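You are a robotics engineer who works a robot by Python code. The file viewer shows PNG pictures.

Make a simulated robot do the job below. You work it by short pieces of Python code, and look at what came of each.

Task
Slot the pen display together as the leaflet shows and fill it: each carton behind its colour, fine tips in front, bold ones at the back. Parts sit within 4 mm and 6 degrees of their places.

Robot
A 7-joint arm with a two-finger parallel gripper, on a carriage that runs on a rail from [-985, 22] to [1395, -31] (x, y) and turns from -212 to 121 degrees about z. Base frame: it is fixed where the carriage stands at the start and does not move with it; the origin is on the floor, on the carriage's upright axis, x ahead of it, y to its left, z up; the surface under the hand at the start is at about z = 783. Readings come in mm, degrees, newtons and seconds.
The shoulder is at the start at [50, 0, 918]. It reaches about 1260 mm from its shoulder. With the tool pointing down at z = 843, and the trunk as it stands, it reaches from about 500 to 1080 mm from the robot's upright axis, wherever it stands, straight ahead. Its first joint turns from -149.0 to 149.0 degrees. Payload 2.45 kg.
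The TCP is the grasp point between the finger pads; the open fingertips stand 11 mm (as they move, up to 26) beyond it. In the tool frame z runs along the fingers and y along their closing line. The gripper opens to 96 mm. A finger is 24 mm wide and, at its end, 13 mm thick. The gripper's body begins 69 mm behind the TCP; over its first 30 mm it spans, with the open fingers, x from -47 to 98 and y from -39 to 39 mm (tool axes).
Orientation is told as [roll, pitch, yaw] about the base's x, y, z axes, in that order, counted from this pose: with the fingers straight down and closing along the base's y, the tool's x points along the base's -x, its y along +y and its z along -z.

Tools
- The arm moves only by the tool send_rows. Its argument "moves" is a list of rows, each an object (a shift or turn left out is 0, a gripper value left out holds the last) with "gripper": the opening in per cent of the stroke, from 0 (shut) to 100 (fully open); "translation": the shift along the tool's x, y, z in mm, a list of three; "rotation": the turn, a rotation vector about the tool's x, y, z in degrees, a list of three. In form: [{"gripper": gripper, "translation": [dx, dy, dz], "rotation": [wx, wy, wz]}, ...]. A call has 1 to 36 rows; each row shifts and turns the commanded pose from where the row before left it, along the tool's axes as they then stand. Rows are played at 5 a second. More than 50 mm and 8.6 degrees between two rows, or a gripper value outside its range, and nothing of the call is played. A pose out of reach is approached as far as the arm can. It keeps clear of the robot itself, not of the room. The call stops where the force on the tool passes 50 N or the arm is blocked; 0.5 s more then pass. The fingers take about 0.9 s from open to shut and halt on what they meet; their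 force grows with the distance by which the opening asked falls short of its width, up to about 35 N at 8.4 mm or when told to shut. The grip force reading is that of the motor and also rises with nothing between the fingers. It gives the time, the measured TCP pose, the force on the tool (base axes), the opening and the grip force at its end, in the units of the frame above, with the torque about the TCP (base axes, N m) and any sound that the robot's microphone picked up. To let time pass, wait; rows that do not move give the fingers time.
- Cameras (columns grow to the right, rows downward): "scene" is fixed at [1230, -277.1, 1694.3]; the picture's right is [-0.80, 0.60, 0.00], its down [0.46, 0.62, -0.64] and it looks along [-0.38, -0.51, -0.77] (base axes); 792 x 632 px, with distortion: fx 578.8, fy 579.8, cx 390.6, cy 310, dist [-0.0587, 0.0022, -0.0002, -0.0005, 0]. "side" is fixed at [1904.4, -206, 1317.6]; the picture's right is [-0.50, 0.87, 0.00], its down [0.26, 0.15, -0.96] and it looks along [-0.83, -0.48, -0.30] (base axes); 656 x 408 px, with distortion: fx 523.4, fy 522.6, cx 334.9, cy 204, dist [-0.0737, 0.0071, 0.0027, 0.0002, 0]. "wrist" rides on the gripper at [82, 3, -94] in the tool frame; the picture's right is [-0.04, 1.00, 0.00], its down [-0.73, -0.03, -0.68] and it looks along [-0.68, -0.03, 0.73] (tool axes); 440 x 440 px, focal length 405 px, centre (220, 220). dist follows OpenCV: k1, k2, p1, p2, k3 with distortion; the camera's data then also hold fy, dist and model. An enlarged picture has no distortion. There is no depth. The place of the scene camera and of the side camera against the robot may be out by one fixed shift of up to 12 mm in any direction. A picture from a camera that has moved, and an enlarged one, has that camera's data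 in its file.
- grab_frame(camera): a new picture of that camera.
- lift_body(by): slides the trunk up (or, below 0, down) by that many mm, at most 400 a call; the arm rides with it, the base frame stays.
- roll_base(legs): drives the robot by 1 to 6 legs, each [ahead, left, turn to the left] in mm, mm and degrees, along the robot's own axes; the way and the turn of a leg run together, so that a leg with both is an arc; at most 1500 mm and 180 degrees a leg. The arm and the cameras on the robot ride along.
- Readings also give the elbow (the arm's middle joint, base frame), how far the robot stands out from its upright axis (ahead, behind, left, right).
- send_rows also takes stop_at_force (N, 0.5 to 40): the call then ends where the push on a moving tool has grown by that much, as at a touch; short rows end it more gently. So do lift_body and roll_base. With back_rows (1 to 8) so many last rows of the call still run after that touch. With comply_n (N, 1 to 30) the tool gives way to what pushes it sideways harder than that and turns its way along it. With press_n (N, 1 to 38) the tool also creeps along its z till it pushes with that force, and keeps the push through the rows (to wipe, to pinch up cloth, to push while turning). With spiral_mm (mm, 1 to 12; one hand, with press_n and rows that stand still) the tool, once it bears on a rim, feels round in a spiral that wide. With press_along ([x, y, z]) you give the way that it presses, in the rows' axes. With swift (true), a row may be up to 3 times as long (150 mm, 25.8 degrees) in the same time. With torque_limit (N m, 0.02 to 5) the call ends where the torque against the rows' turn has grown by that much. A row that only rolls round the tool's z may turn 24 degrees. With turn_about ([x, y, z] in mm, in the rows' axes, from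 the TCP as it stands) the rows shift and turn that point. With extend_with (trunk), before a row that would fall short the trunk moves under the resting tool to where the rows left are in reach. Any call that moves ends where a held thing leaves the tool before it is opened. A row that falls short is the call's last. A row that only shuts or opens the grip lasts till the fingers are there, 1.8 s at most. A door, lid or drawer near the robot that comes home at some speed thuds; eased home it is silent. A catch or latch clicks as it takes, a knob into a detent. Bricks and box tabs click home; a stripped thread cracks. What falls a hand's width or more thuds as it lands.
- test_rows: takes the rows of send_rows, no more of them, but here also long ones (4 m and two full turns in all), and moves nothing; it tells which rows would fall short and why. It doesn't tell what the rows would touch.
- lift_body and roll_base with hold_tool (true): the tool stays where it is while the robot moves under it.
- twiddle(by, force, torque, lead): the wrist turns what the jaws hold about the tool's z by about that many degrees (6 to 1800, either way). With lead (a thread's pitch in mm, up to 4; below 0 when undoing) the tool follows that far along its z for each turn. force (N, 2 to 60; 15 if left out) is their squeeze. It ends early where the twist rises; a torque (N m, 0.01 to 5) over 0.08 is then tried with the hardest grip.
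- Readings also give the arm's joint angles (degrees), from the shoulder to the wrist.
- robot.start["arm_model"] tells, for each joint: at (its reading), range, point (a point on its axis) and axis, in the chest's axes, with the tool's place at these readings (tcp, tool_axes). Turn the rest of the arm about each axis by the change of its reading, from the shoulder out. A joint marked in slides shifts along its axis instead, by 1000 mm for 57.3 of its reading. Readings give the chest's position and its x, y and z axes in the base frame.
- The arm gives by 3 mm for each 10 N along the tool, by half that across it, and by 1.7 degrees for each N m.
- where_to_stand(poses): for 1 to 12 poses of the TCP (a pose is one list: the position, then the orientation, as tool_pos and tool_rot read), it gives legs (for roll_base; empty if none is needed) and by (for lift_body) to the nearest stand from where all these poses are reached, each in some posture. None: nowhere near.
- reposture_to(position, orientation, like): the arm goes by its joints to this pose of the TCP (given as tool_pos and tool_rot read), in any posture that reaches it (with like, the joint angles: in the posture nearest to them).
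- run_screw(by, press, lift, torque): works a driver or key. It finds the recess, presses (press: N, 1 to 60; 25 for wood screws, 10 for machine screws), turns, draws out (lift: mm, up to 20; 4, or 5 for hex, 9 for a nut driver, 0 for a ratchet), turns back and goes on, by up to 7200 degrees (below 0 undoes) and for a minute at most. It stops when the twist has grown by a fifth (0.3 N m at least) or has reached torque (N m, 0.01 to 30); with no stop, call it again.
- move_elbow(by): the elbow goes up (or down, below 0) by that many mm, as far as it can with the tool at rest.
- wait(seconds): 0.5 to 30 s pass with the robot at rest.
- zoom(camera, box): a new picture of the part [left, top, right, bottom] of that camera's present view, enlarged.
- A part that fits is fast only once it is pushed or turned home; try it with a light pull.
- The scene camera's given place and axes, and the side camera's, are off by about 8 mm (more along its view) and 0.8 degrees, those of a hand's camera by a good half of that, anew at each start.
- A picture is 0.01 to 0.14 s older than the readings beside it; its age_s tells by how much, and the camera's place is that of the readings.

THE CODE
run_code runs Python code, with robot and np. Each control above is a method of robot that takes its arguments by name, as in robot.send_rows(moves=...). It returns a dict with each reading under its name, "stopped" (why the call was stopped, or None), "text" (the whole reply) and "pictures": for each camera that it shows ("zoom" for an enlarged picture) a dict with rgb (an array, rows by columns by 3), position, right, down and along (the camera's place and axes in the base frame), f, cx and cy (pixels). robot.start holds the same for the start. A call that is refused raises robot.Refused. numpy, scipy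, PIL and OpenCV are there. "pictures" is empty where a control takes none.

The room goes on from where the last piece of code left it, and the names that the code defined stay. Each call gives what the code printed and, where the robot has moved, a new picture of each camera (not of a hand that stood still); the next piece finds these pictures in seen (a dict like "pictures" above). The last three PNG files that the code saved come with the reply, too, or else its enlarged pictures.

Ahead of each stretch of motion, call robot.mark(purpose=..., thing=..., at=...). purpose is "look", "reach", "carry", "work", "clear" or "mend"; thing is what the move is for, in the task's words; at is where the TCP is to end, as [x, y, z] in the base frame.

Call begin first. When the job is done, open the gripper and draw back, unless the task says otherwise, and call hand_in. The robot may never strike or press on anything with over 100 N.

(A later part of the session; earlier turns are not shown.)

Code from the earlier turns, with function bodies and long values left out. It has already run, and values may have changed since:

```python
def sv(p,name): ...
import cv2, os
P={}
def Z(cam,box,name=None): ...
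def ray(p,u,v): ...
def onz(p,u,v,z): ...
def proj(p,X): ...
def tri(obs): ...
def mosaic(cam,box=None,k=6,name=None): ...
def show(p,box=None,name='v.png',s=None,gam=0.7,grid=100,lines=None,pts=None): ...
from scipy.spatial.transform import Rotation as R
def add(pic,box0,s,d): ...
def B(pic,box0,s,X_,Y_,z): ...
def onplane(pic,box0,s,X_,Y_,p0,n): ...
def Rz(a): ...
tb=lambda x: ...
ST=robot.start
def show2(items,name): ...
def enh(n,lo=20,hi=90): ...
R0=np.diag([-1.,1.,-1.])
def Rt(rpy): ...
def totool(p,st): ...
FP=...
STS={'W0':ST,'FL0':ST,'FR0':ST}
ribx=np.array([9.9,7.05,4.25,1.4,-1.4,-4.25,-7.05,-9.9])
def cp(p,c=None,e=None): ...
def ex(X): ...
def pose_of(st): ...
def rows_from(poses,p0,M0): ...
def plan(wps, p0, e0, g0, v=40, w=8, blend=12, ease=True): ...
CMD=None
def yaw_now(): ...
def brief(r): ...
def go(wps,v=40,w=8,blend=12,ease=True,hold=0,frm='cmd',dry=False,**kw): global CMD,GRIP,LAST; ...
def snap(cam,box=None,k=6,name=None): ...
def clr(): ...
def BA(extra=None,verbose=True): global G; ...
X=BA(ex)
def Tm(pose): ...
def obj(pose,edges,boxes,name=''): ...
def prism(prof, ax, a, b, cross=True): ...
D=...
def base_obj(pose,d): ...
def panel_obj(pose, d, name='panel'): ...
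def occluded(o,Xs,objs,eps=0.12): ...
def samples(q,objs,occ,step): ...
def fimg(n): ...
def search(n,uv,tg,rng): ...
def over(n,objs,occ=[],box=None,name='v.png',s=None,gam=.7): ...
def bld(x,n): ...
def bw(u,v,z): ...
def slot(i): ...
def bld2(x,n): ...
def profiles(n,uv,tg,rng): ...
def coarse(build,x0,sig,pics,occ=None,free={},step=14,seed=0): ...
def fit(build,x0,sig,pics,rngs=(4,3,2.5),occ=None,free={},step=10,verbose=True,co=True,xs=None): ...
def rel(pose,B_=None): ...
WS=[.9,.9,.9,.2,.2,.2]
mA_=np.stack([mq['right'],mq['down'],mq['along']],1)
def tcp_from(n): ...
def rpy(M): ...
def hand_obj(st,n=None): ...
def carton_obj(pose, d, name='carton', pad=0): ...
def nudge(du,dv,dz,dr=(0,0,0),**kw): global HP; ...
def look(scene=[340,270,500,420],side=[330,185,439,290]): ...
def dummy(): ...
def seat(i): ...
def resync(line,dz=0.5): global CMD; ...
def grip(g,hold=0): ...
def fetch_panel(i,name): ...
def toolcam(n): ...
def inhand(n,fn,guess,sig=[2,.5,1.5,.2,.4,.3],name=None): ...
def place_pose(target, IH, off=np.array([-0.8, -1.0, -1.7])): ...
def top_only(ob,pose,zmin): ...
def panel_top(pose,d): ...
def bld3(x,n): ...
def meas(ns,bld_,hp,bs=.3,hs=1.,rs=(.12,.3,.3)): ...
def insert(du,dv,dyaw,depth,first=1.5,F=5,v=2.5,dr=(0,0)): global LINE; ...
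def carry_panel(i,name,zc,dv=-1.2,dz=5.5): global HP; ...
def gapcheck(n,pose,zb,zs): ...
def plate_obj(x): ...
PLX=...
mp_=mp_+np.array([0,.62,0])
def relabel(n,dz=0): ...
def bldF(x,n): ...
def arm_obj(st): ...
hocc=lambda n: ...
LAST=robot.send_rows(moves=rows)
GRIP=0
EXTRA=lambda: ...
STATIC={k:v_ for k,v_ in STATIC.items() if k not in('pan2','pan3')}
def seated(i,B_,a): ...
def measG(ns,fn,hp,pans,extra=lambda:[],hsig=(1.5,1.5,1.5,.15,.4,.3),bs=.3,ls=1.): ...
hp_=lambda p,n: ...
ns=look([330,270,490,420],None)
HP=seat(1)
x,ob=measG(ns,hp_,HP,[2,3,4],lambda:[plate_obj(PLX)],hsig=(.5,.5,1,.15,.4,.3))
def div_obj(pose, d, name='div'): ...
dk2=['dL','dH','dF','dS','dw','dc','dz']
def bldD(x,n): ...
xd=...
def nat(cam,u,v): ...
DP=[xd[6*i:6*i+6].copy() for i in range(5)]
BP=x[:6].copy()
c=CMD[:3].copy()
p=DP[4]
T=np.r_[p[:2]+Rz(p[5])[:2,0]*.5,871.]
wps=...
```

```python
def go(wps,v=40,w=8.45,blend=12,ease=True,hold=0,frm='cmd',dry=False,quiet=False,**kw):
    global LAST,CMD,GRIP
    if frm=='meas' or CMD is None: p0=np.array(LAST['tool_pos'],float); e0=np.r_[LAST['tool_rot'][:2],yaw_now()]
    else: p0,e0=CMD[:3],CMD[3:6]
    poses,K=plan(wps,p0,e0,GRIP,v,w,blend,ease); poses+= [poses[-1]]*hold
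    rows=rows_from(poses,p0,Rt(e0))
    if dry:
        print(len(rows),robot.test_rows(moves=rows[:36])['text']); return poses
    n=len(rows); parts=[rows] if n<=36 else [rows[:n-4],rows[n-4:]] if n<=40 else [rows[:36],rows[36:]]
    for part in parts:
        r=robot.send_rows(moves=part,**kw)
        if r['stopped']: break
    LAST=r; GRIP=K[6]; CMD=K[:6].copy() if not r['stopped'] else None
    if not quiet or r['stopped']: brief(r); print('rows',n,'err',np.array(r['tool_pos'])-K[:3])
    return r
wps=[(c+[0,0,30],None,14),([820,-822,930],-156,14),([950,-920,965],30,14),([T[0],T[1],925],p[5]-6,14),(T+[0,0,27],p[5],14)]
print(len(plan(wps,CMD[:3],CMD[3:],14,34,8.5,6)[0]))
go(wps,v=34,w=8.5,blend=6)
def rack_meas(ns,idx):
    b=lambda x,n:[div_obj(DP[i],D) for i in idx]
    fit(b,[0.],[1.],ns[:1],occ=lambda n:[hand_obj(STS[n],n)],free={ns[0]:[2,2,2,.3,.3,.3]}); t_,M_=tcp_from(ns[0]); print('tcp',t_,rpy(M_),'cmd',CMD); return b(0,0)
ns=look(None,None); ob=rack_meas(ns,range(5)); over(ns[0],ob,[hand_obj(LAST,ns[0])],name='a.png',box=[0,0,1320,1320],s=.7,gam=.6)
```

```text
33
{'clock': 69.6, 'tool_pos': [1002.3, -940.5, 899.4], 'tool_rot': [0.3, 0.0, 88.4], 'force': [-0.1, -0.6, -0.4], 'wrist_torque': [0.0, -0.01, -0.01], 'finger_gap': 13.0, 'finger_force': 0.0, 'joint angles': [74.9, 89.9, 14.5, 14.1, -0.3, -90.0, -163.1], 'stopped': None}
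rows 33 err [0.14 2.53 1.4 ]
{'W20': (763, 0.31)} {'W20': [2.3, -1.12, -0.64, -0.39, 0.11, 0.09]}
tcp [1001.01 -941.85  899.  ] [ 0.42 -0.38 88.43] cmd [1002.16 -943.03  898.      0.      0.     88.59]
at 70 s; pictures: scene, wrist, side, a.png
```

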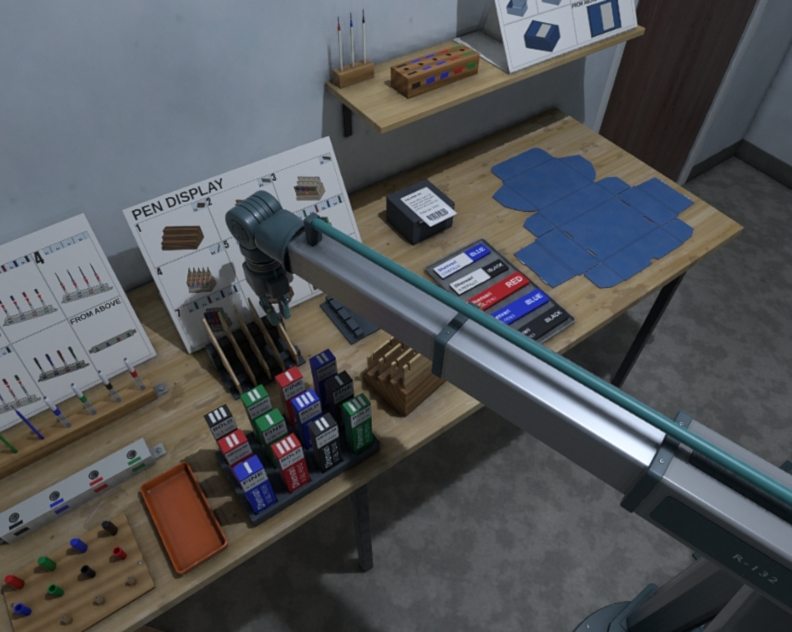

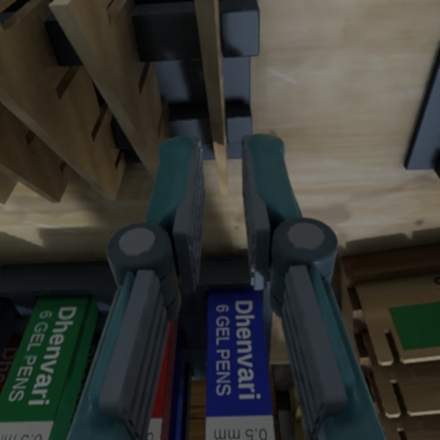

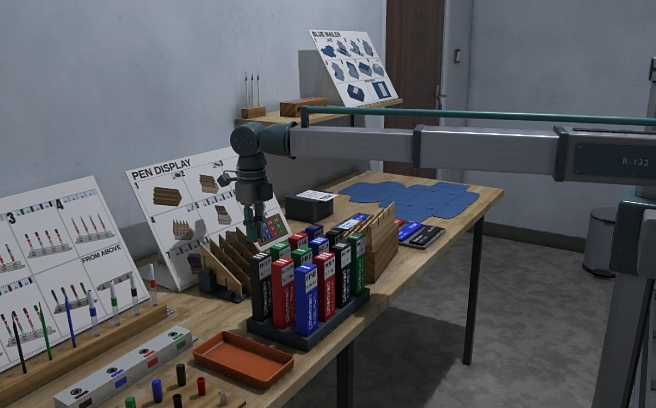

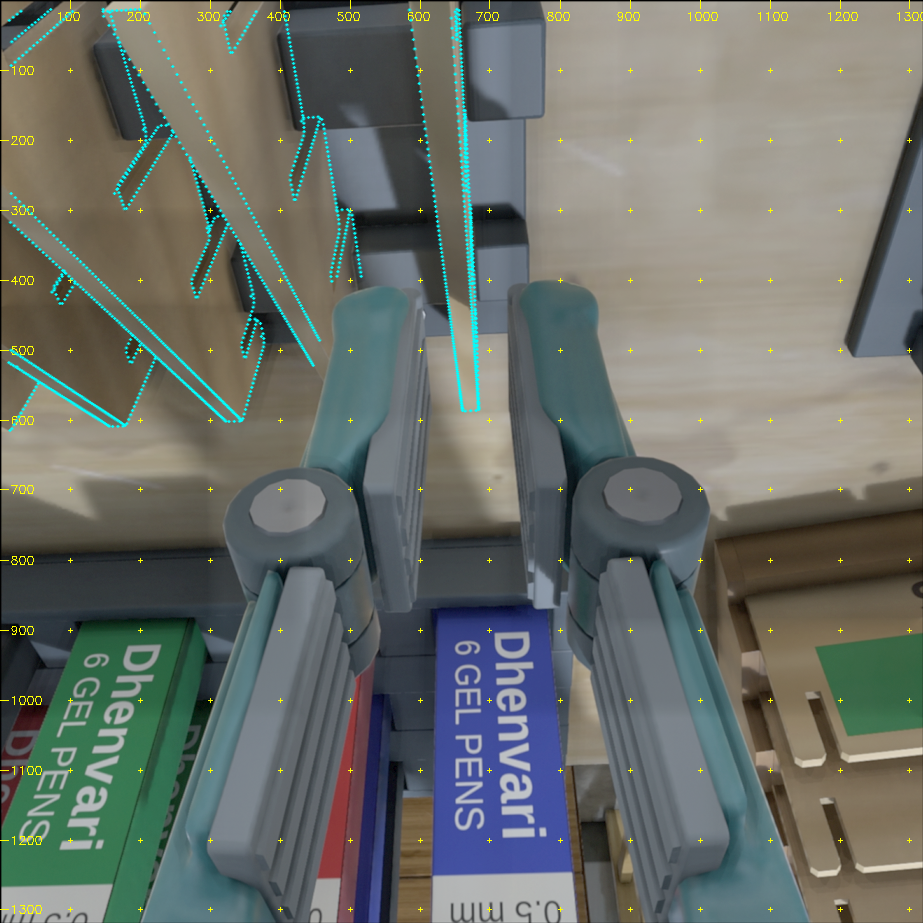

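```python
def mcam(n,p_=None,A_=None):
    q=dict(P[n]); p_=mp_ if p_ is None else p_; A_=mA_ if A_ is None else A_
    q.update(position=p_,right=A_[:,0],down=A_[:,1],along=A_[:,2]); return q
for n,sg in [('FL0',-1),('FR0',1)]:
    q=mcam(n); out=[]
    for b0,pts in FP[n]:
        a_=[]
        for a,b in pts:
            o,d=ray(q,b0[0]+a/2,b0[1]+b/2); x_=o+d*(sg*48.36-o[1])/d[1]; a_.append(x_[[0,2]])
        a_=np.array(a_); out.append((np.mean(a_[:,0]-ribx[8-len(a_):]*.96).round(2),a_[:,1].mean().round(2)))
    print(n,out)
for n in ['W2','W4','W5','W8','W9','W11','W12','W13','W14','W15','W16','W17','W18','W19','W20']:
    t_,M_=tcp_from(n); tr,Mr=pose_of(STS[n]); print(n,(t_-tr),np.degrees(R.from_matrix(Mr.T@M_).as_rotvec()),STS[n]['tool_rot'][2])
```

```text
FL0 [(np.float64(-0.57), np.float64(6.44)), (np.float64(0.59), np.float64(-35.39))]
FR0 [(np.float64(-0.89), np.float64(6.84)), (np.float64(0.59), np.float64(-35.38))]
W2 [ 0.56 -0.35  0.15] [ 0.03  0.   -0.1 ] 1.4
W4 [ 0.36 -2.49 -0.35] [ 0.09 -0.29 -0.1 ] 8.5
W5 [ 0.14 -1.58  0.1 ] [ 0.14 -0.29 -0.11] 8.5
W8 [ 0.43 -2.27 -0.51] [ 0.17 -0.32 -0.17] 8.6
W9 [ 1.05 -2.78 -1.1 ] [ 0.04 -0.35 -0.18] 8.5
W11 [ 0.53 -3.66 -2.23] [ 0.09 -0.4   0.01] 8.6
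W12 [-0.71 -3.08 -1.62] [ 0.15 -0.46  0.01] 8.6
W13 [-0.04 -2.97 -1.45] [-0.01 -0.46 -0.01] 8.6
W14 [-0.39 -2.07  1.54] [-0.28 -0.24 -0.3 ] 1.7
W15 [-0.58 -2.95  0.34] [-0.15 -0.21 -0.17] 1.7
W16 [-0.39 -2.69 -0.58] [-0.16 -0.05 -0.07] -1.5
W17 [-0.03 -0.7  -0.74] [-0.02 -0.58 -0.14] -1.2
W18 [-1.47 -1.37  0.13] [-0.28 -0.31 -0.  ] -171.4
W19 [-1.14 -1.63  0.26] [-0.3  -0.25 -0.04] -171.4
W20 [-1.29 -1.35 -0.4 ] [-0.12 -0.38 -0.03] 88.4
at 70 s; pictures: none, as the robot has not moved
```

```python
dR=R.from_rotvec(np.radians([0.05,0.3,0.12])).as_matrix()
mp_=dR.T@(mp_-np.array([0.6,0,0])); mA_=dR.T@mA_
t_,M_=tcp_from(ns[0]); print(t_,rpy(M_)); relabel(ns[0])
r=go([(T+[0,0,15],p[5]+.1,None),(T,p[5]+.1,None)],v=16,blend=3); grip(0,1)
ns=look([215,255,347,360],[190,195,299,300]); 
def bh(x,n): return [div_obj(x[:6],D)]+[div_obj(DP[i],D) for i in range(4)]
x=fit(bh,DP[4],[.5,.5,.3,.3,.2,.3],ns,occ=hocc,free={ns[0]:[2,2,2,.3,.3,.3],ns[2]:[.5,.5,.5,.02,.02,.02]}); t_,M_=tcp_from(ns[0]); print(x,t_,rpy(M_),CMD)
def in_tool(pose,n):
    t_,M_=tcp_from(n); M0=M_@R0; t,M=Tm(pose); return np.r_[(t-t_)@M0,R.from_matrix(M0.T@M).as_euler('xyz',degrees=True)]
IH=in_tool(x,ns[0]); print(IH); over(ns[1],bh(x,0),hocc(ns[1]),name='a.png',s=1.2); over(ns[0],bh(x,0),hocc(ns[0]),name='b.png',box=[0,0,1320,1000],s=.6)
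```

```text
[1000.99 -942.45  899.  ] [ 0.37 -0.08 88.31]
relabel [-1.16  0.58  1.  ]
{'clock': 70.7, 'tool_pos': [1002.9, -940.3, 869.7], 'tool_rot': [0.4, 0.1, 88.9], 'force': [0.8, 0.4, 0.6], 'wrist_torque': [-0.03, -0.03, 0.0], 'finger_gap': 13.0, 'finger_force': 0.0, 'joint angles': [74.9, 88.2, 14.5, 14.1, -0.3, -88.3, -163.5], 'stopped': None}
rows 4 err [ 0.74  2.73 -1.3 ]
{'clock': 71.6, 'tool_pos': [1003.2, -940.3, 869.6], 'tool_rot': [0.4, 0.1, 88.9], 'force': [0.5, -0.5, -0.2], 'wrist_torque': [0.0, -0.05, 0.04], 'finger_gap': 3.7, 'finger_force': 32.4, 'joint angles': [74.9, 88.2, 14.5, 14.1, -0.3, -88.3, -163.5], 'stopped': None}
rows 2 err [ 1.04  2.73 -1.4 ]
{'W21': (672, 0.34), 'S21': (456, 0.16), 'D21': (499, 0.21)} {'W21': [1.87, -2.26, -2.65, -0.35, 0.21, 0.23], 'D21': [-0.0, -0.2, -0.16, 0.01, 0.0, 0.0]}
[1002.04 -944.12  790.1    -0.66    0.33   88.76] [1001.45 -941.79  870.34] [ 0.4  -0.12 88.74] [1002.16 -943.03  871.      0.      0.     88.69]
[ -2.48  -1.19 -80.23  -1.05   0.44   0.02]
at 72 s; pictures: scene, wrist, side, a.png, b.png
```

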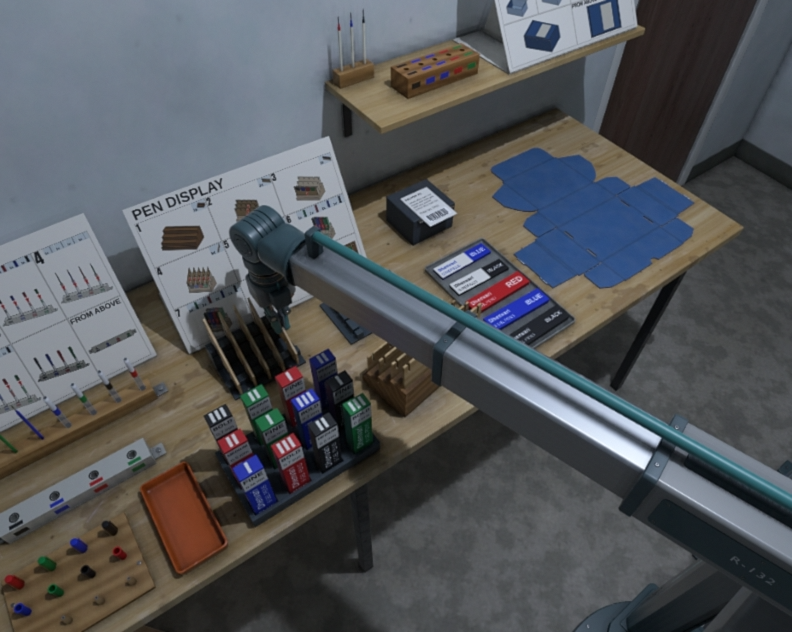

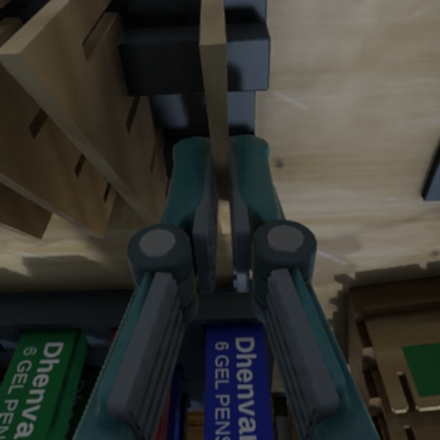

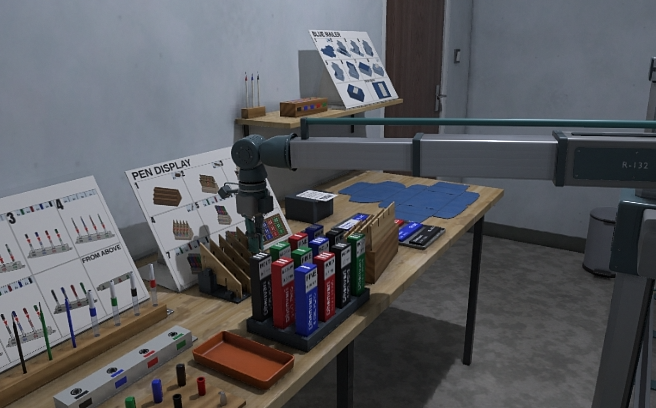

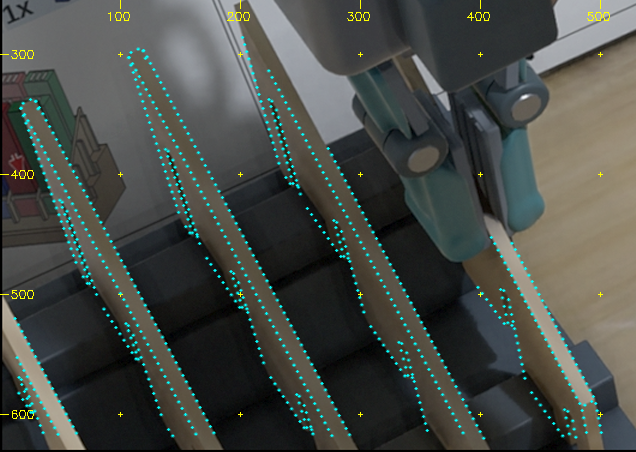

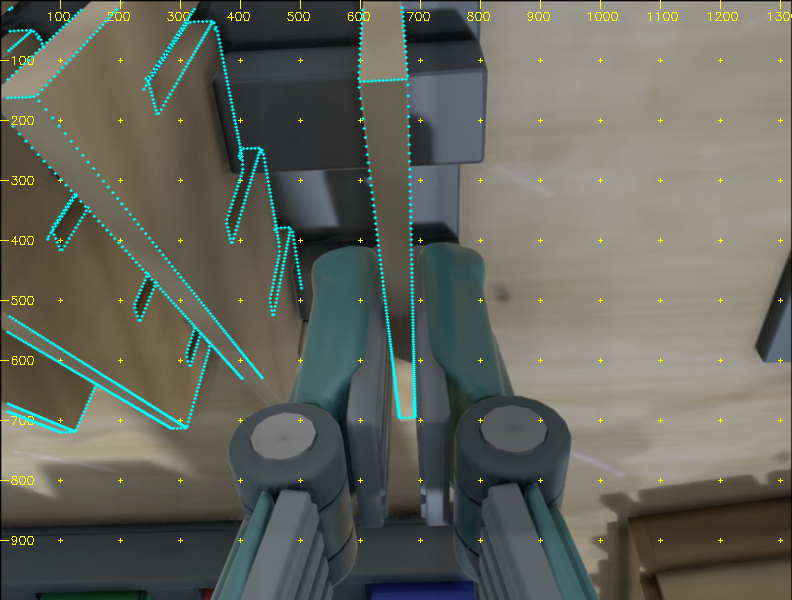

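```python
relabel(ns[0]); IH[1]=0; IH[3]=0
def div_seat(k,B_=None,du=0,dv=0,dz=0):  # k=-2..2 along the base
    B_=BP if B_ is None else B_
    return np.r_[B_[:3]+Rz(B_[5])@[0.3+k*D['np_']+du,-(D['s4']+1.5*D['pv'])+.25+dv,39.14+dz],0,0,B_[5]-90]
def carry_div(k,name,zc=1000):
    global HP
    HP=div_seat(k,dv=-1,dz=66); T=place_pose(HP,IH,np.zeros(3)); c=CMD[:3].copy(); ya=HP[5]; y0=CMD[5]
    robot.mark(purpose='carry',thing=name,at=(T-[0,0,66]).round(1).tolist())
    m=np.array([min(c[0]-60,935),-925,960]); 
    wps=[(c+[0,0,26],None,0),(c+[-35,3,60],y0-4,0),(m,y0-45,0),([T[0]+25,T[1]-75,zc],ya+22,0),([T[0]+1,T[1]-8,zc],ya,0),(T+[0,0,12],ya,0),(T,ya,0)]
    go(wps,v=34,w=8.5,blend=4,hold=1)
carry_div(0,'first divider',zc=1004)
def div_top(pose,d,n):
    ob=div_obj(pose,d)
    if str(n)[:1]=='W':
        t,M=Tm(pose); E=(ob['E']-t)@M; top=d['dH']+(d['dF']-d['dH'])*(E[...,0]+d['dL']/2)/d['dL']; ob['E']=ob['E'][((E[...,2]-top)>-.5).all(1)]
    return ob
hd_=lambda p,n:div_top(p,D,n)
ns=look([330,250,490,420],[330,175,439,290]); x,ob=measG(ns,hd_,HP,[1,2,3,4],hsig=(1.5,1.5,1.5,.5,.4,.3)); print(rel(div_seat(0)),in_tool(x[6:12],ns[0]))
over(ns[0],ob,hocc(ns[0]),name='a.png',box=[0,0,1320,1000],s=.7,gam=.6); over(ns[1],ob,hocc(ns[1]),name='b.png',s=1.1)
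```

```text
relabel [-0.7   1.24 -0.66]
{'clock': 77.1, 'tool_pos': [813.6, -750.6, 969.1], 'tool_rot': [-0.1, 0.4, -81.7], 'force': [0.9, -0.6, 0.1], 'wrist_torque': [0.0, 0.01, 0.01], 'finger_gap': 3.7, 'finger_force': 32.8, 'joint angles': [85.3, 95.4, 8.2, 7.9, -0.1, -95.8, -3.5], 'stopped': None}
rows 26 err [ 2.75  1.12 -0.42]
{'W22': (1108, 0.24), 'S22': (913, 0.3), 'D22': (480, 0.32)} {'W22': [0.52, 0.75, 2.65, -0.61, 0.24, 0.03], 'D22': [-0.27, 0.09, 0.12, -0.0, 0.01, 0.02]}
base [ 801.84 -693.06  784.12   -0.02   -0.      8.45] rel [  2.09 -57.86 103.75  -1.01   0.21 -89.97] lean [ 0.14  0.08  0.   -0.11 -0.2  -0.08  0.19  2.32]
tcp [ 813.89 -751.9   967.56] [ -0.08   0.18 -81.61] cmd [ 810.85 -751.72  969.52    0.      0.    -81.55]
[  0.3  -55.95  39.14   0.     0.   -90.  ] [ -1.87  -1.07 -79.69  -0.93   0.03   0.09]
at 77 s; pictures: scene, wrist, side, a.png, b.png
```

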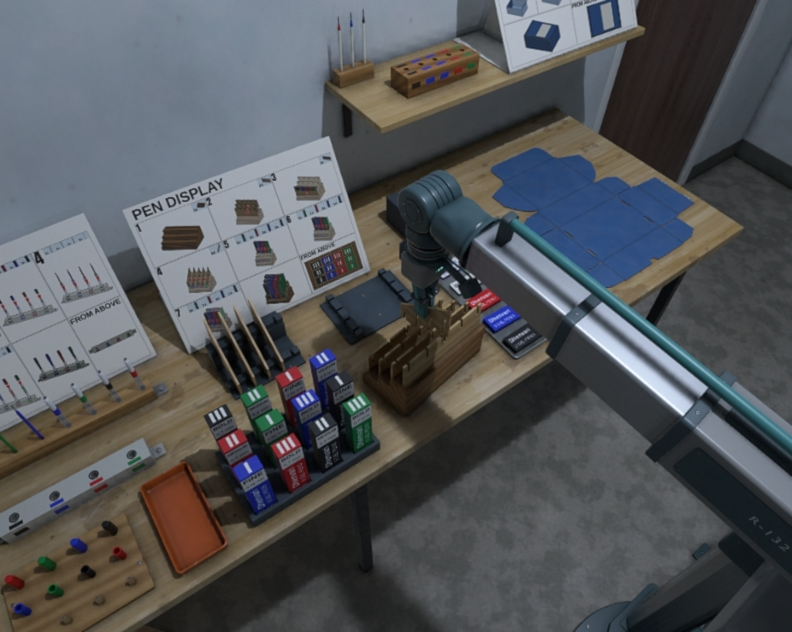

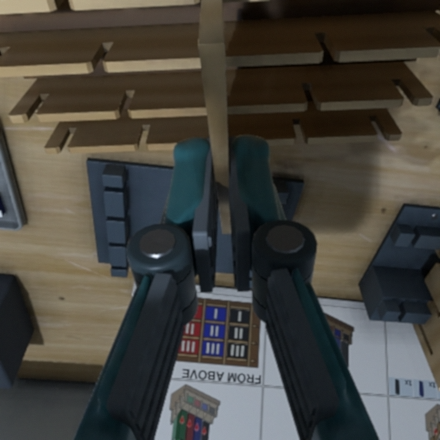

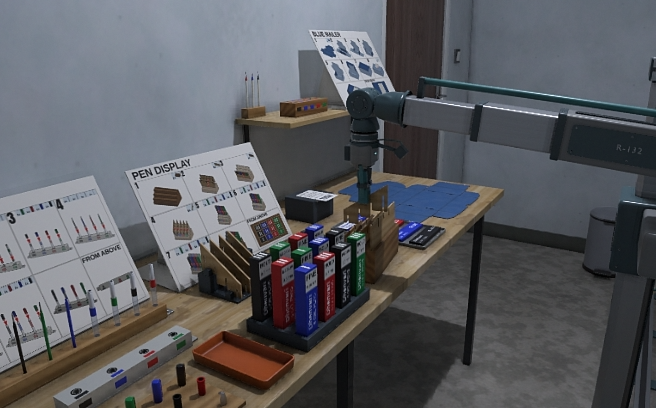

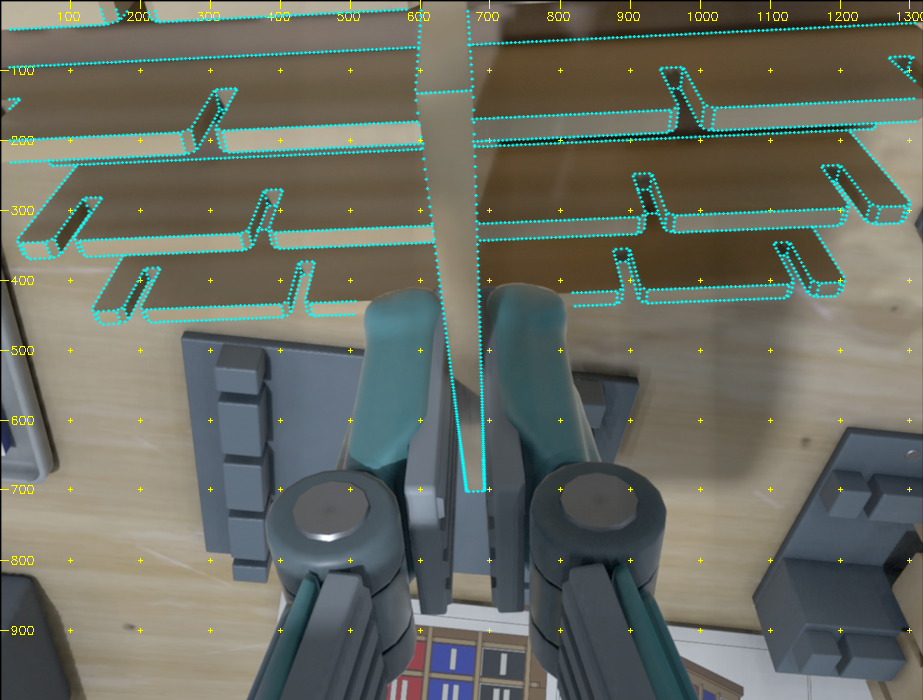

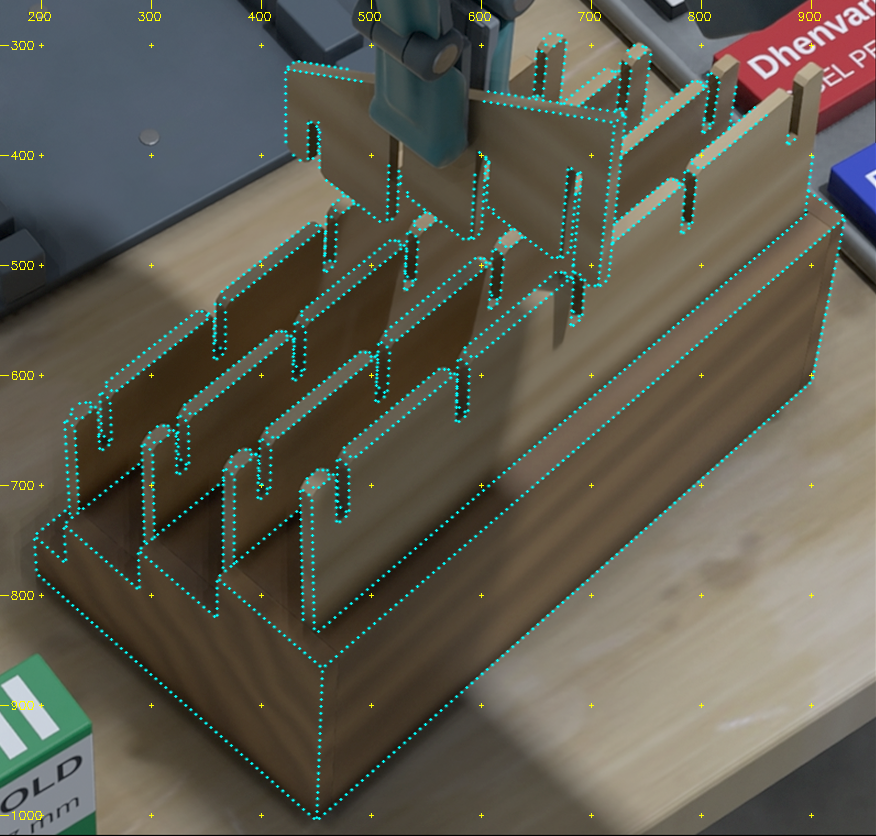

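```python
def align(x,target,dz=0,gain_r=.9):
    # command change that brings the held thing from pose x to target (its height changed by dz)
    t,M=Tm(x); tt,Mt=Tm(target); tt=np.r_[tt[:2],t[2]+dz]
    dRm=R.from_rotvec(R.from_matrix(Mt@M.T).as_rotvec()*gain_r).as_matrix()
    tc,Mc=tcp_from(ns[0]); new=tt+dRm@(tc-t); e=rpy(dRm@Rt(CMD[3:6])); e[2]+=360*round((CMD[5]-e[2])/360)
    return CMD[:3]+new-tc,e
BP=x[:6].copy(); BP[3:5]=0
q,e=align(x[6:12],div_seat(0,dv=-1),-1); print(q-CMD[:3],e)
go([(q,e,None)],v=2,ease=False,hold=1)
HP=div_seat(0,dv=-1,dz=63.6)
ns=look([330,250,490,420],[330,175,439,290]); x,ob=measG(ns,hd_,HP,[1,2,3,4],hsig=(1,1,1,.5,.4,.3)); print(rel(div_seat(0)),in_tool(x[6:12],ns[0])); dummy()
```

```text
[-3.19  0.71 -0.98] [  0.91  -0.18 -81.58]
{'clock': 77.7, 'tool_pos': [811.5, -750.3, 967.4], 'tool_rot': [0.6, -0.2, -81.6], 'force': [-1.3, -0.1, 0.7], 'wrist_torque': [0.02, 0.02, 0.0], 'finger_gap': 3.7, 'finger_force': 33.0, 'joint angles': [85.7, 95.3, 8.2, 7.8, 0.5, -95.2, -3.9], 'stopped': None}
rows 3 err [ 3.84  0.71 -1.13]
{'W23': (1093, 0.23), 'S23': (915, 0.29), 'D23': (477, 0.31)} {'W23': [0.52, 0.49, 2.12, -0.53, 0.02, -0.04], 'D23': [-0.28, 0.05, 0.13, -0.01, 0.01, 0.02]}
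base [ 801.84 -693.07  784.1    -0.02   -0.      8.45] rel [  0.11 -58.54 102.6   -0.48  -0.32 -89.88] lean [ 0.13  0.08 -0.02 -0.1  -0.22 -0.07  0.16  2.32]
tcp [ 811.19 -752.23  966.39] [  0.5   -0.39 -81.57] cmd [ 807.66 -751.01  968.53    0.91   -0.18  -81.58]
[  0.3  -55.95  39.14   0.     0.   -90.  ] [ -1.89  -1.13 -79.68  -0.98   0.07   0.14]
at 78 s; pictures: scene, wrist, side, _d.png
```

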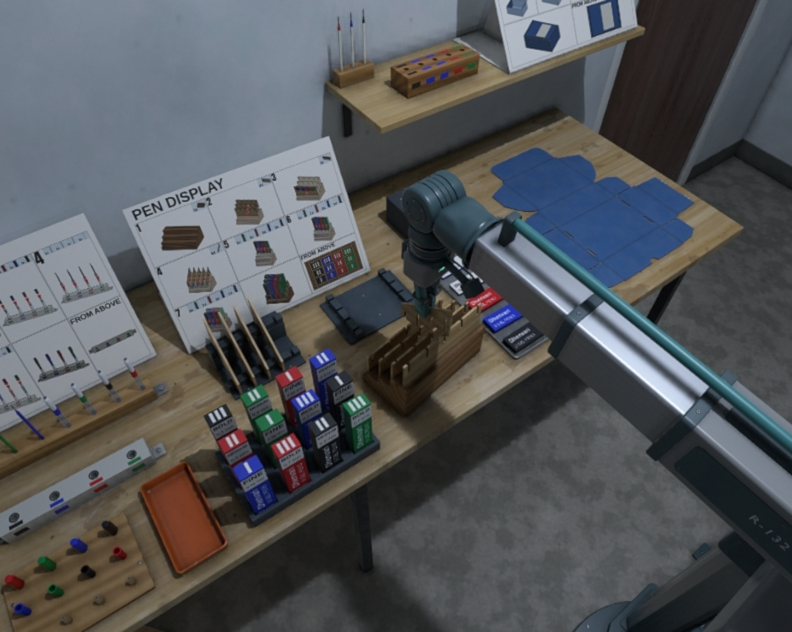

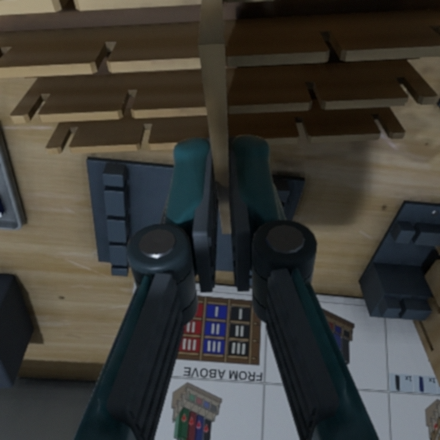

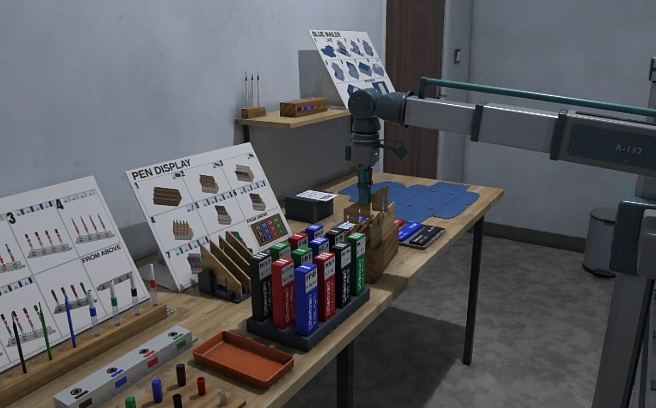

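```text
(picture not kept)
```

```python
def lower(steps,F=4.5,v=3.5,e=None):
    # steps: (du,dv,dz) from the present command
    global LINE
    e=CMD[3:6].copy() if e is None else e; c=CMD[:3].copy(); z0=LAST['tool_pos'][2]; W=[c+Rz(BP[5])@s for s in steps]
    r=go([(w,e,None) for w in W],v=v,blend=0,ease=False,stop_at_force=F); dz=z0-r['tool_pos'][2]; print('went down',round(dz,1))
    if r['stopped']:
        A=np.array([c]+W); zz=c[2]-dz
        globals()['CMD']=np.r_[np.interp(-zz,-A[:,2],A[:,0]),np.interp(-zz,-A[:,2],A[:,1]),zz,e]
    return dz
dz=lower([(0,.7,-3),(0,.8,-26),(0,1.9,-37),(0,2.0,-67)])
HP=div_seat(0,dz=63.5-dz)
ns=look([330,250,490,420],[330,175,439,290]); x,ob=measG(ns,hd_,HP,[1,2,3,4],hsig=(.7,.7,1,.5,.4,.3),ls=1.5); over(ns[1],ob,hocc(ns[1]),name='b.png',s=1.1)
```

```text
{'clock': 80.1, 'tool_pos': [810.2, -749.3, 943.0], 'tool_rot': [0.6, -0.3, -81.6], 'force': [-0.2, -0.3, -0.2], 'wrist_torque': [-0.02, 0.03, -0.01], 'finger_gap': 3.7, 'finger_force': 32.5, 'joint angles': [85.8, 93.5, 8.1, 7.8, 0.5, -93.3, -4.0], 'stopped': "stopped in row 9: the force on the tool changed by as much as was asked; the commanded pose now lies on the row's line, as far along as the tool got"}
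rows 20 err [ 2.83 -0.27 41.47]
went down 24.4
{'W24': (1220, 0.3), 'S24': (825, 0.26), 'D24': (382, 0.3)} {'W24': [0.79, 0.86, 1.65, -0.54, 0.15, 0.02], 'D24': [-0.21, 0.08, 0.19, 0.0, 0.01, 0.02]}
base [ 801.81 -693.07  784.15   -0.03   -0.      8.45] rel [ -0.46 -57.9   79.28  -0.04  -0.27 -90.06] lean [ 0.12  0.09 -0.39 -0.14 -0.37 -0.11  0.06  1.81]
tcp [ 810.02 -751.9   943.01] [  0.51  -0.47 -81.61] cmd [ 807.54 -750.23  944.13    0.91   -0.18  -81.58]
at 80 s; pictures: scene, wrist, side, b.png
```

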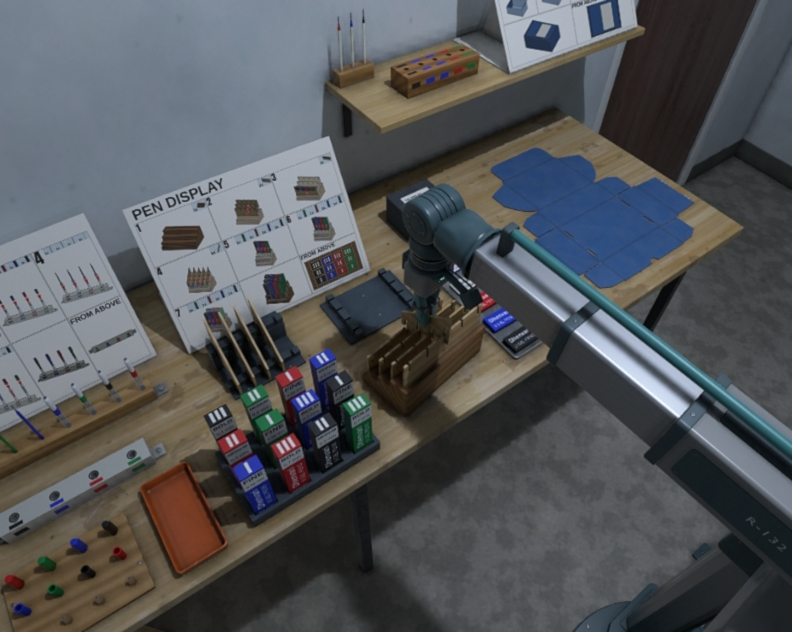

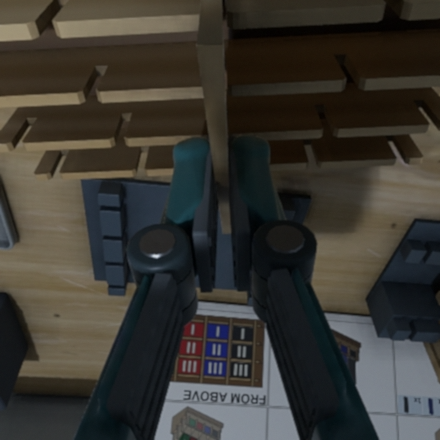

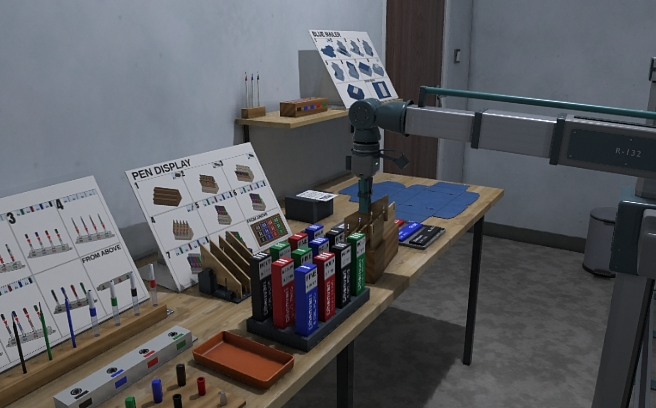

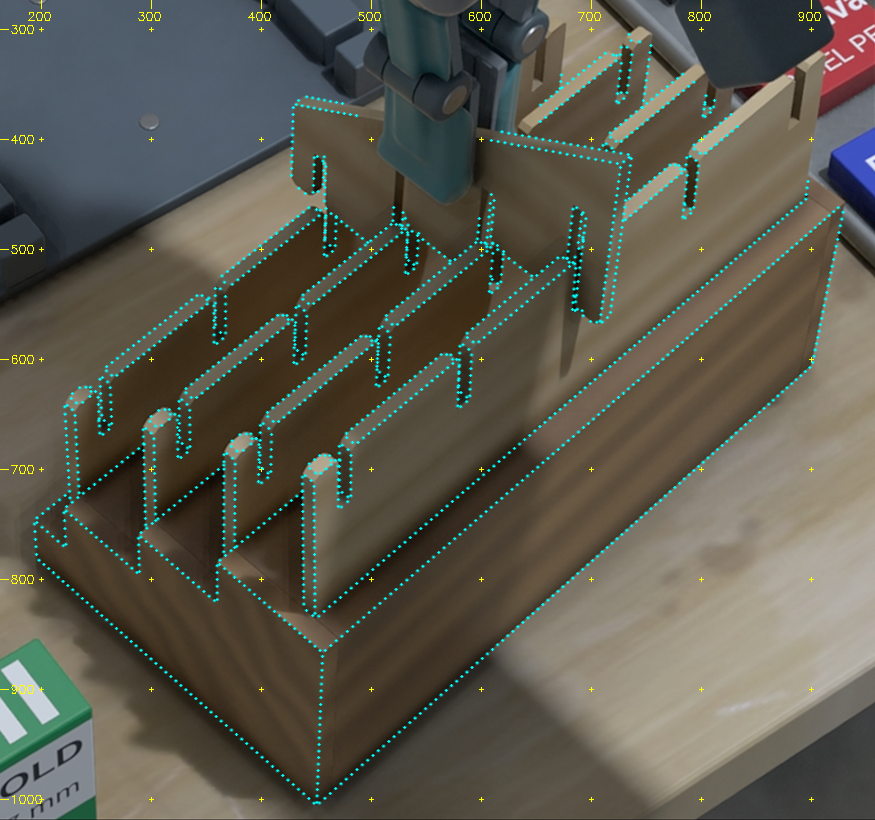

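```python
dz=lower([(.85,.9,.3),(.85,1.0,-4),(.85,1.6,-12),(.85,1.7,-44)],v=2.5)
HP=div_seat(0,dz=40.1-dz)
ns=look([330,250,490,420],[330,175,439,290]); x,ob=measG(ns,hd_,HP,[1,2,3,4],hsig=(.7,.7,1,.5,.4,.3),ls=1.5); over(ns[1],ob,hocc(ns[1]),name='b.png',s=1.1)
```

```text
{'clock': 84.2, 'tool_pos': [810.7, -747.6, 907.6], 'tool_rot': [0.6, -0.3, -81.6], 'force': [-1.2, 0.8, 0.8], 'wrist_torque': [0.0, 0.03, -0.01], 'finger_gap': 3.7, 'finger_force': 32.8, 'joint angles': [85.7, 90.6, 8.0, 7.7, 0.5, -90.5, -3.9], 'stopped': "stopped in row 18: the force on the tool changed by as much as was asked; the commanded pose now lies on the row's line, as far along as the tool got"}
rows 19 err [2.57 0.82 7.47]
went down 35.4
{'W25': (1056, 0.36), 'S25': (682, 0.27), 'D25': (326, 0.28)} {'W25': [1.19, 0.05, 1.34, -0.46, 0.23, 0.04], 'D25': [-0.2, 0.02, 0.32, -0.0, 0.01, 0.01]}
base [ 801.88 -693.08  784.14   -0.03   -0.01    8.45] rel [  0.71 -56.73  43.12   0.01  -0.19 -90.02] lean [0.19 0.47 0.15 0.45 0.16 0.51 0.15 0.94]
tcp [ 811.01 -750.54  907.2 ] [  0.53  -0.34 -81.55] cmd [ 808.14 -748.45  908.73    0.91   -0.18  -81.58]
at 84 s; pictures: scene, wrist, side, b.png
```

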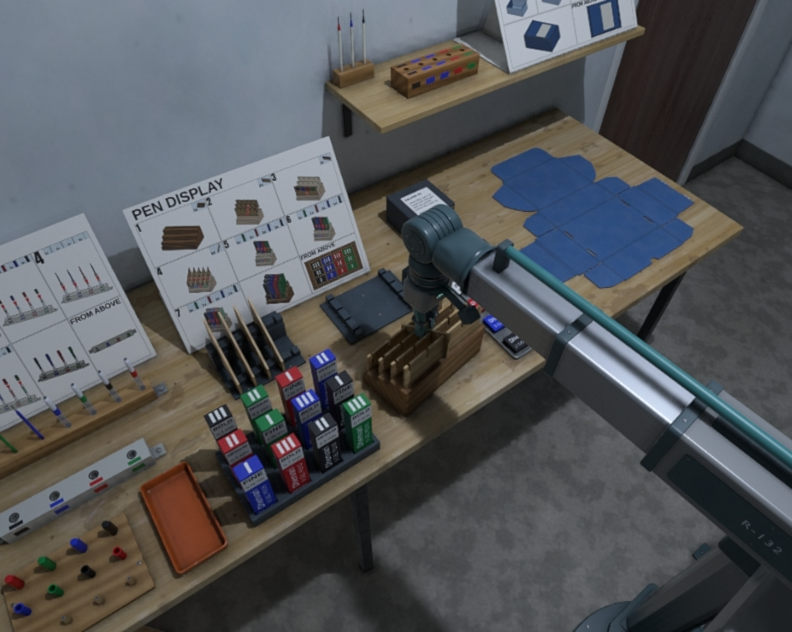

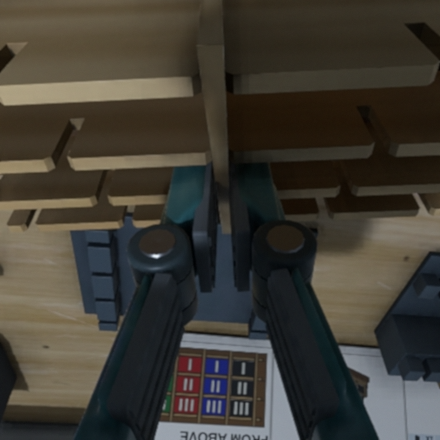

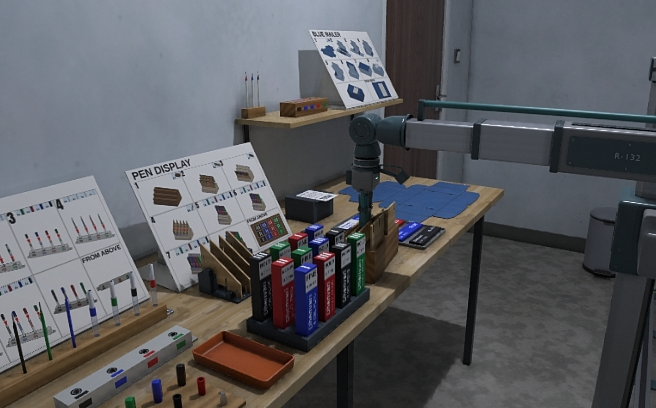

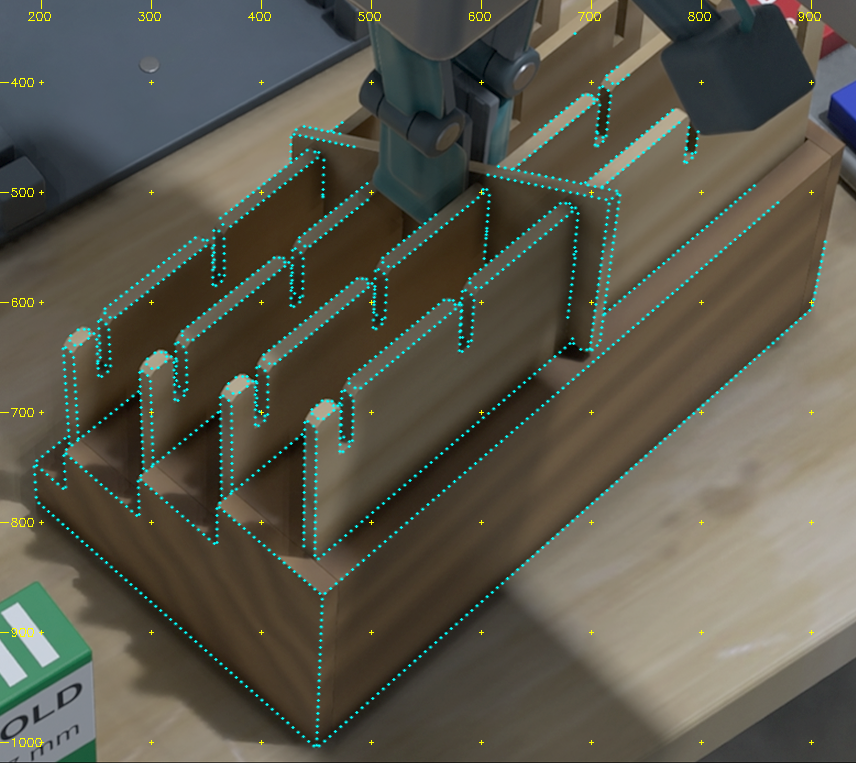

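```python
robot.mark(purpose='clear',thing='first divider',at=[811,-750,940])
relabel(ns[0]); go([(CMD[:3]+[0,0,.8],None,14)],hold=1)
HP=div_seat(0,dz=1.5,dv=-.6)
ns=look([330,250,490,420],[330,175,439,290]); x,ob=measG(ns,lambda p,n:div_obj(p,D),HP,[1,2,3,4],hsig=(.5,.5,2,.7,.4,.3),ls=1.5); over(ns[1],ob,hocc(ns[1]),name='b.png',s=1.)
```

```text
relabel [ 2.88 -2.09 -1.54]
{'clock': 85.2, 'tool_pos': [811.8, -747.9, 907.0], 'tool_rot': [0.9, 0.2, -81.6], 'force': [0.2, 0.3, -0.4], 'wrist_torque': [0.0, 0.0, -0.03], 'finger_gap': 12.9, 'finger_force': 0.0, 'joint angles': [85.8, 90.7, 8.1, 7.7, 0.8, -90.9, -4.0], 'stopped': None}
rows 2 err [ 0.79  2.64 -1.  ]
{'W26': (1140, 0.4), 'S26': (680, 0.26), 'D26': (335, 0.28)} {'W26': [1.93, 1.3, 1.0, -0.48, 0.11, -0.09], 'D26': [-0.17, 0.04, 0.26, -0.0, 0.01, 0.02]}
base [ 801.75 -693.07  784.16   -0.02    0.      8.46] rel [  0.08 -56.25  39.12  -0.01  -0.08 -90.77] lean [-0.58 -0.1  -0.46 -0.05  0.19  0.06  0.21  0.2 ]
tcp [ 811.68 -750.74  907.89] [  0.8   -0.06 -81.62] cmd [ 811.01 -750.54  908.      0.91   -0.18  -81.58]
at 85 s; pictures: scene, wrist, side, b.png
```

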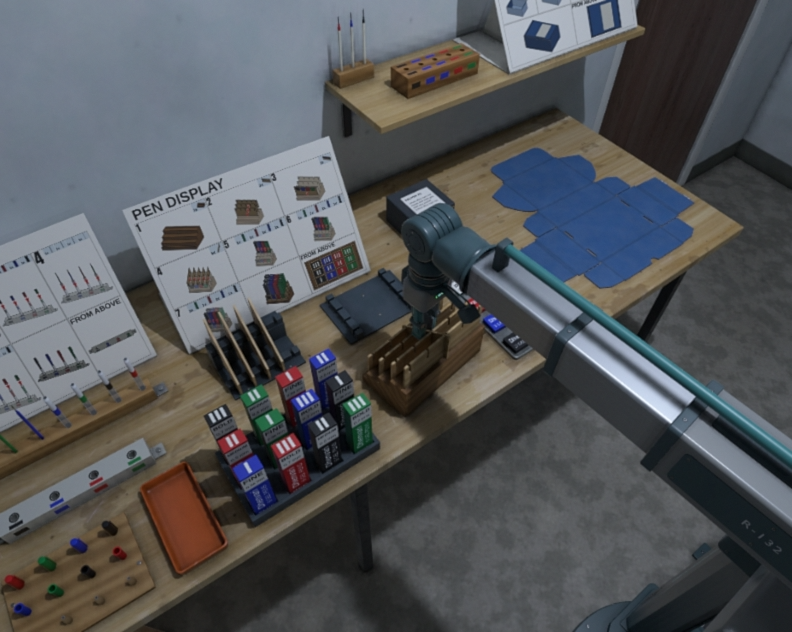

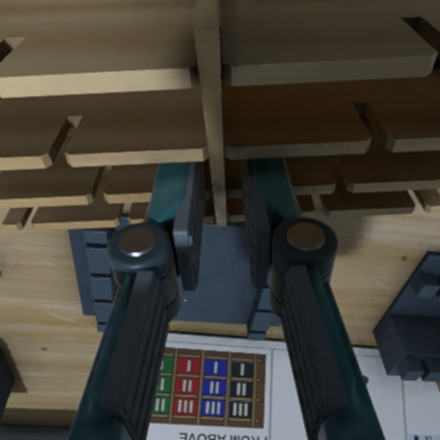

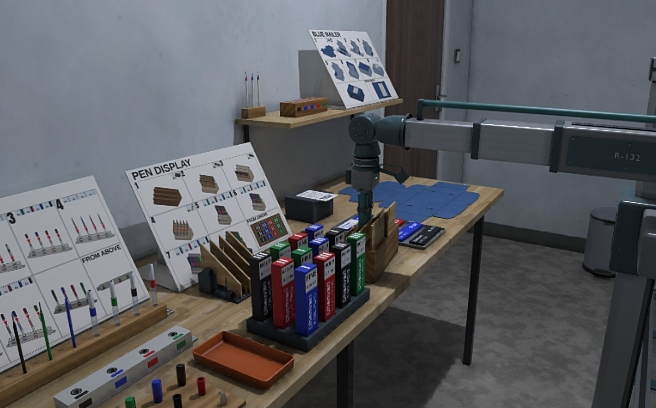

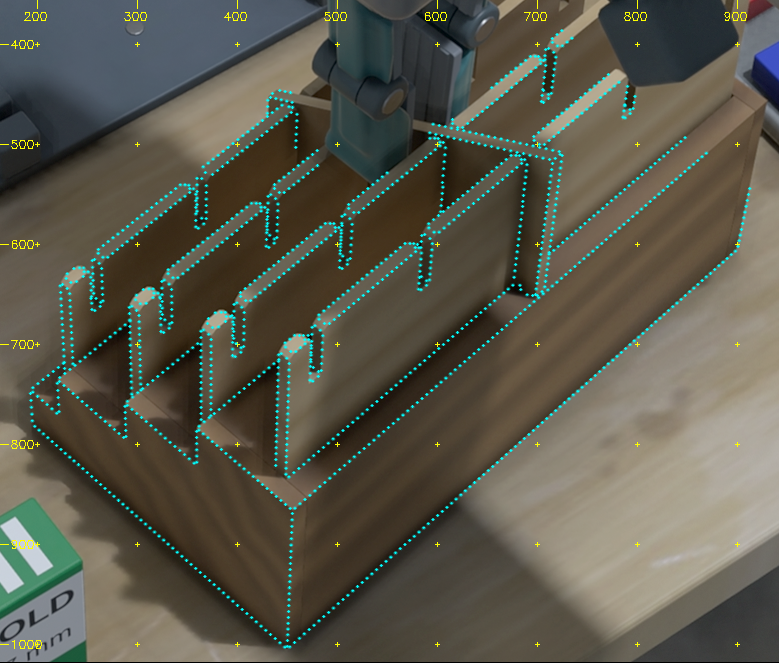

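```python
DIVS={0:x[6:12].copy()}; BP=x[:6].copy(); BP[3:5]=0
def fetch_div(i,name):
    global ns,IH
    c=CMD[:3].copy(); y0=CMD[5]; p=DP[i]; T=np.r_[p[:2]+Rz(p[5])[:2,0]*.2,871.5]; o=np.array([2.2,-.8,-.5])
    robot.mark(purpose='reach',thing=name,at=T.round(1).tolist())
    wps=[(c+[0,0,32],None,14),([c[0]+10,c[1]-55,962],y0+14,14),([(c[0]+T[0])/2+25,-905,962],y0+95,14),([T[0]+2,T[1],935],p[5]-8,14),(T+o+[0,0,25],p[5],14)]
    go(wps,v=34,w=8.5,blend=5)
    ns=look(None,None); rack_meas(ns,range(i+1)); relabel(ns[0]); t_,M_=tcp_from(ns[0]); e=rpy(M_)
    e=CMD[3:6]+[-e[0]*.7,-e[1]*.5,(p[5]-e[2])*.7]
    go([(T+[0,0,13],e,None),(T,e,None)],v=14,blend=3,quiet=True); grip(0,1)
    ns=look([200,255,332,360],None)
    b=lambda x,n:[div_obj(x[:6],D)]+[div_obj(DP[j],D) for j in range(i)]+[plate2]
    x=fit(b,p,[.5,.5,.3,.3,.2,.3],ns,occ=hocc,free={ns[0]:[2,2,2,.3,.3,.3]}); IH=in_tool(x,ns[0]); print('in hand',IH); relabel(ns[0])
    return b(x,0)
plate2=dict(E=np.zeros((0,2,3)),boxes=[],name='none')
ob=fetch_div(3,'second divider'); over(ns[0],ob,hocc(ns[0]),name='b.png',box=[0,0,1320,1000],s=.6)
```

```text
{'clock': 90.4, 'tool_pos': [1033.4, -944.7, 895.3], 'tool_rot': [0.1, 0.1, 88.6], 'force': [-0.1, 0.5, -1.0], 'wrist_torque': [-0.02, -0.02, 0.0], 'finger_gap': 12.9, 'finger_force': 0.1, 'joint angles': [73.3, 89.7, 14.7, 14.4, -0.1, -89.6, -161.7], 'stopped': None}
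rows 23 err [-0.67  0.14 -0.7 ]
{'W27': (776, 0.37)} {'W27': [2.66, -0.57, -1.77, -0.43, 0.17, 0.06]}
tcp [1030.29 -943.9   895.62] [ 0.18  0.05 88.46] cmd [1034.07 -944.84  896.      0.      0.     88.6 ]
relabel [-3.78  0.94 -0.38]
{'clock': 92.5, 'tool_pos': [1035.4, -942.4, 871.4], 'tool_rot': [0.0, 0.3, 88.4], 'force': [-2.3, -0.4, 0.6], 'wrist_torque': [-0.02, 0.04, -0.04], 'finger_gap': 4.1, 'finger_force': 32.3, 'joint angles': [73.1, 88.3, 14.7, 14.4, -0.2, -88.2, -161.4], 'stopped': None}
rows 2 err [ 3.53  1.64 -0.1 ]
{'W28': (817, 0.36), 'S28': (347, 0.19)} {'W28': [2.12, -1.11, -1.61, -0.39, 0.14, 0.16]}
in hand [ -0.21   0.1  -82.74   0.19  -0.25   0.22]
relabel [0.8  0.73 1.06]
at 93 s; pictures: scene, wrist, side, b.png
```

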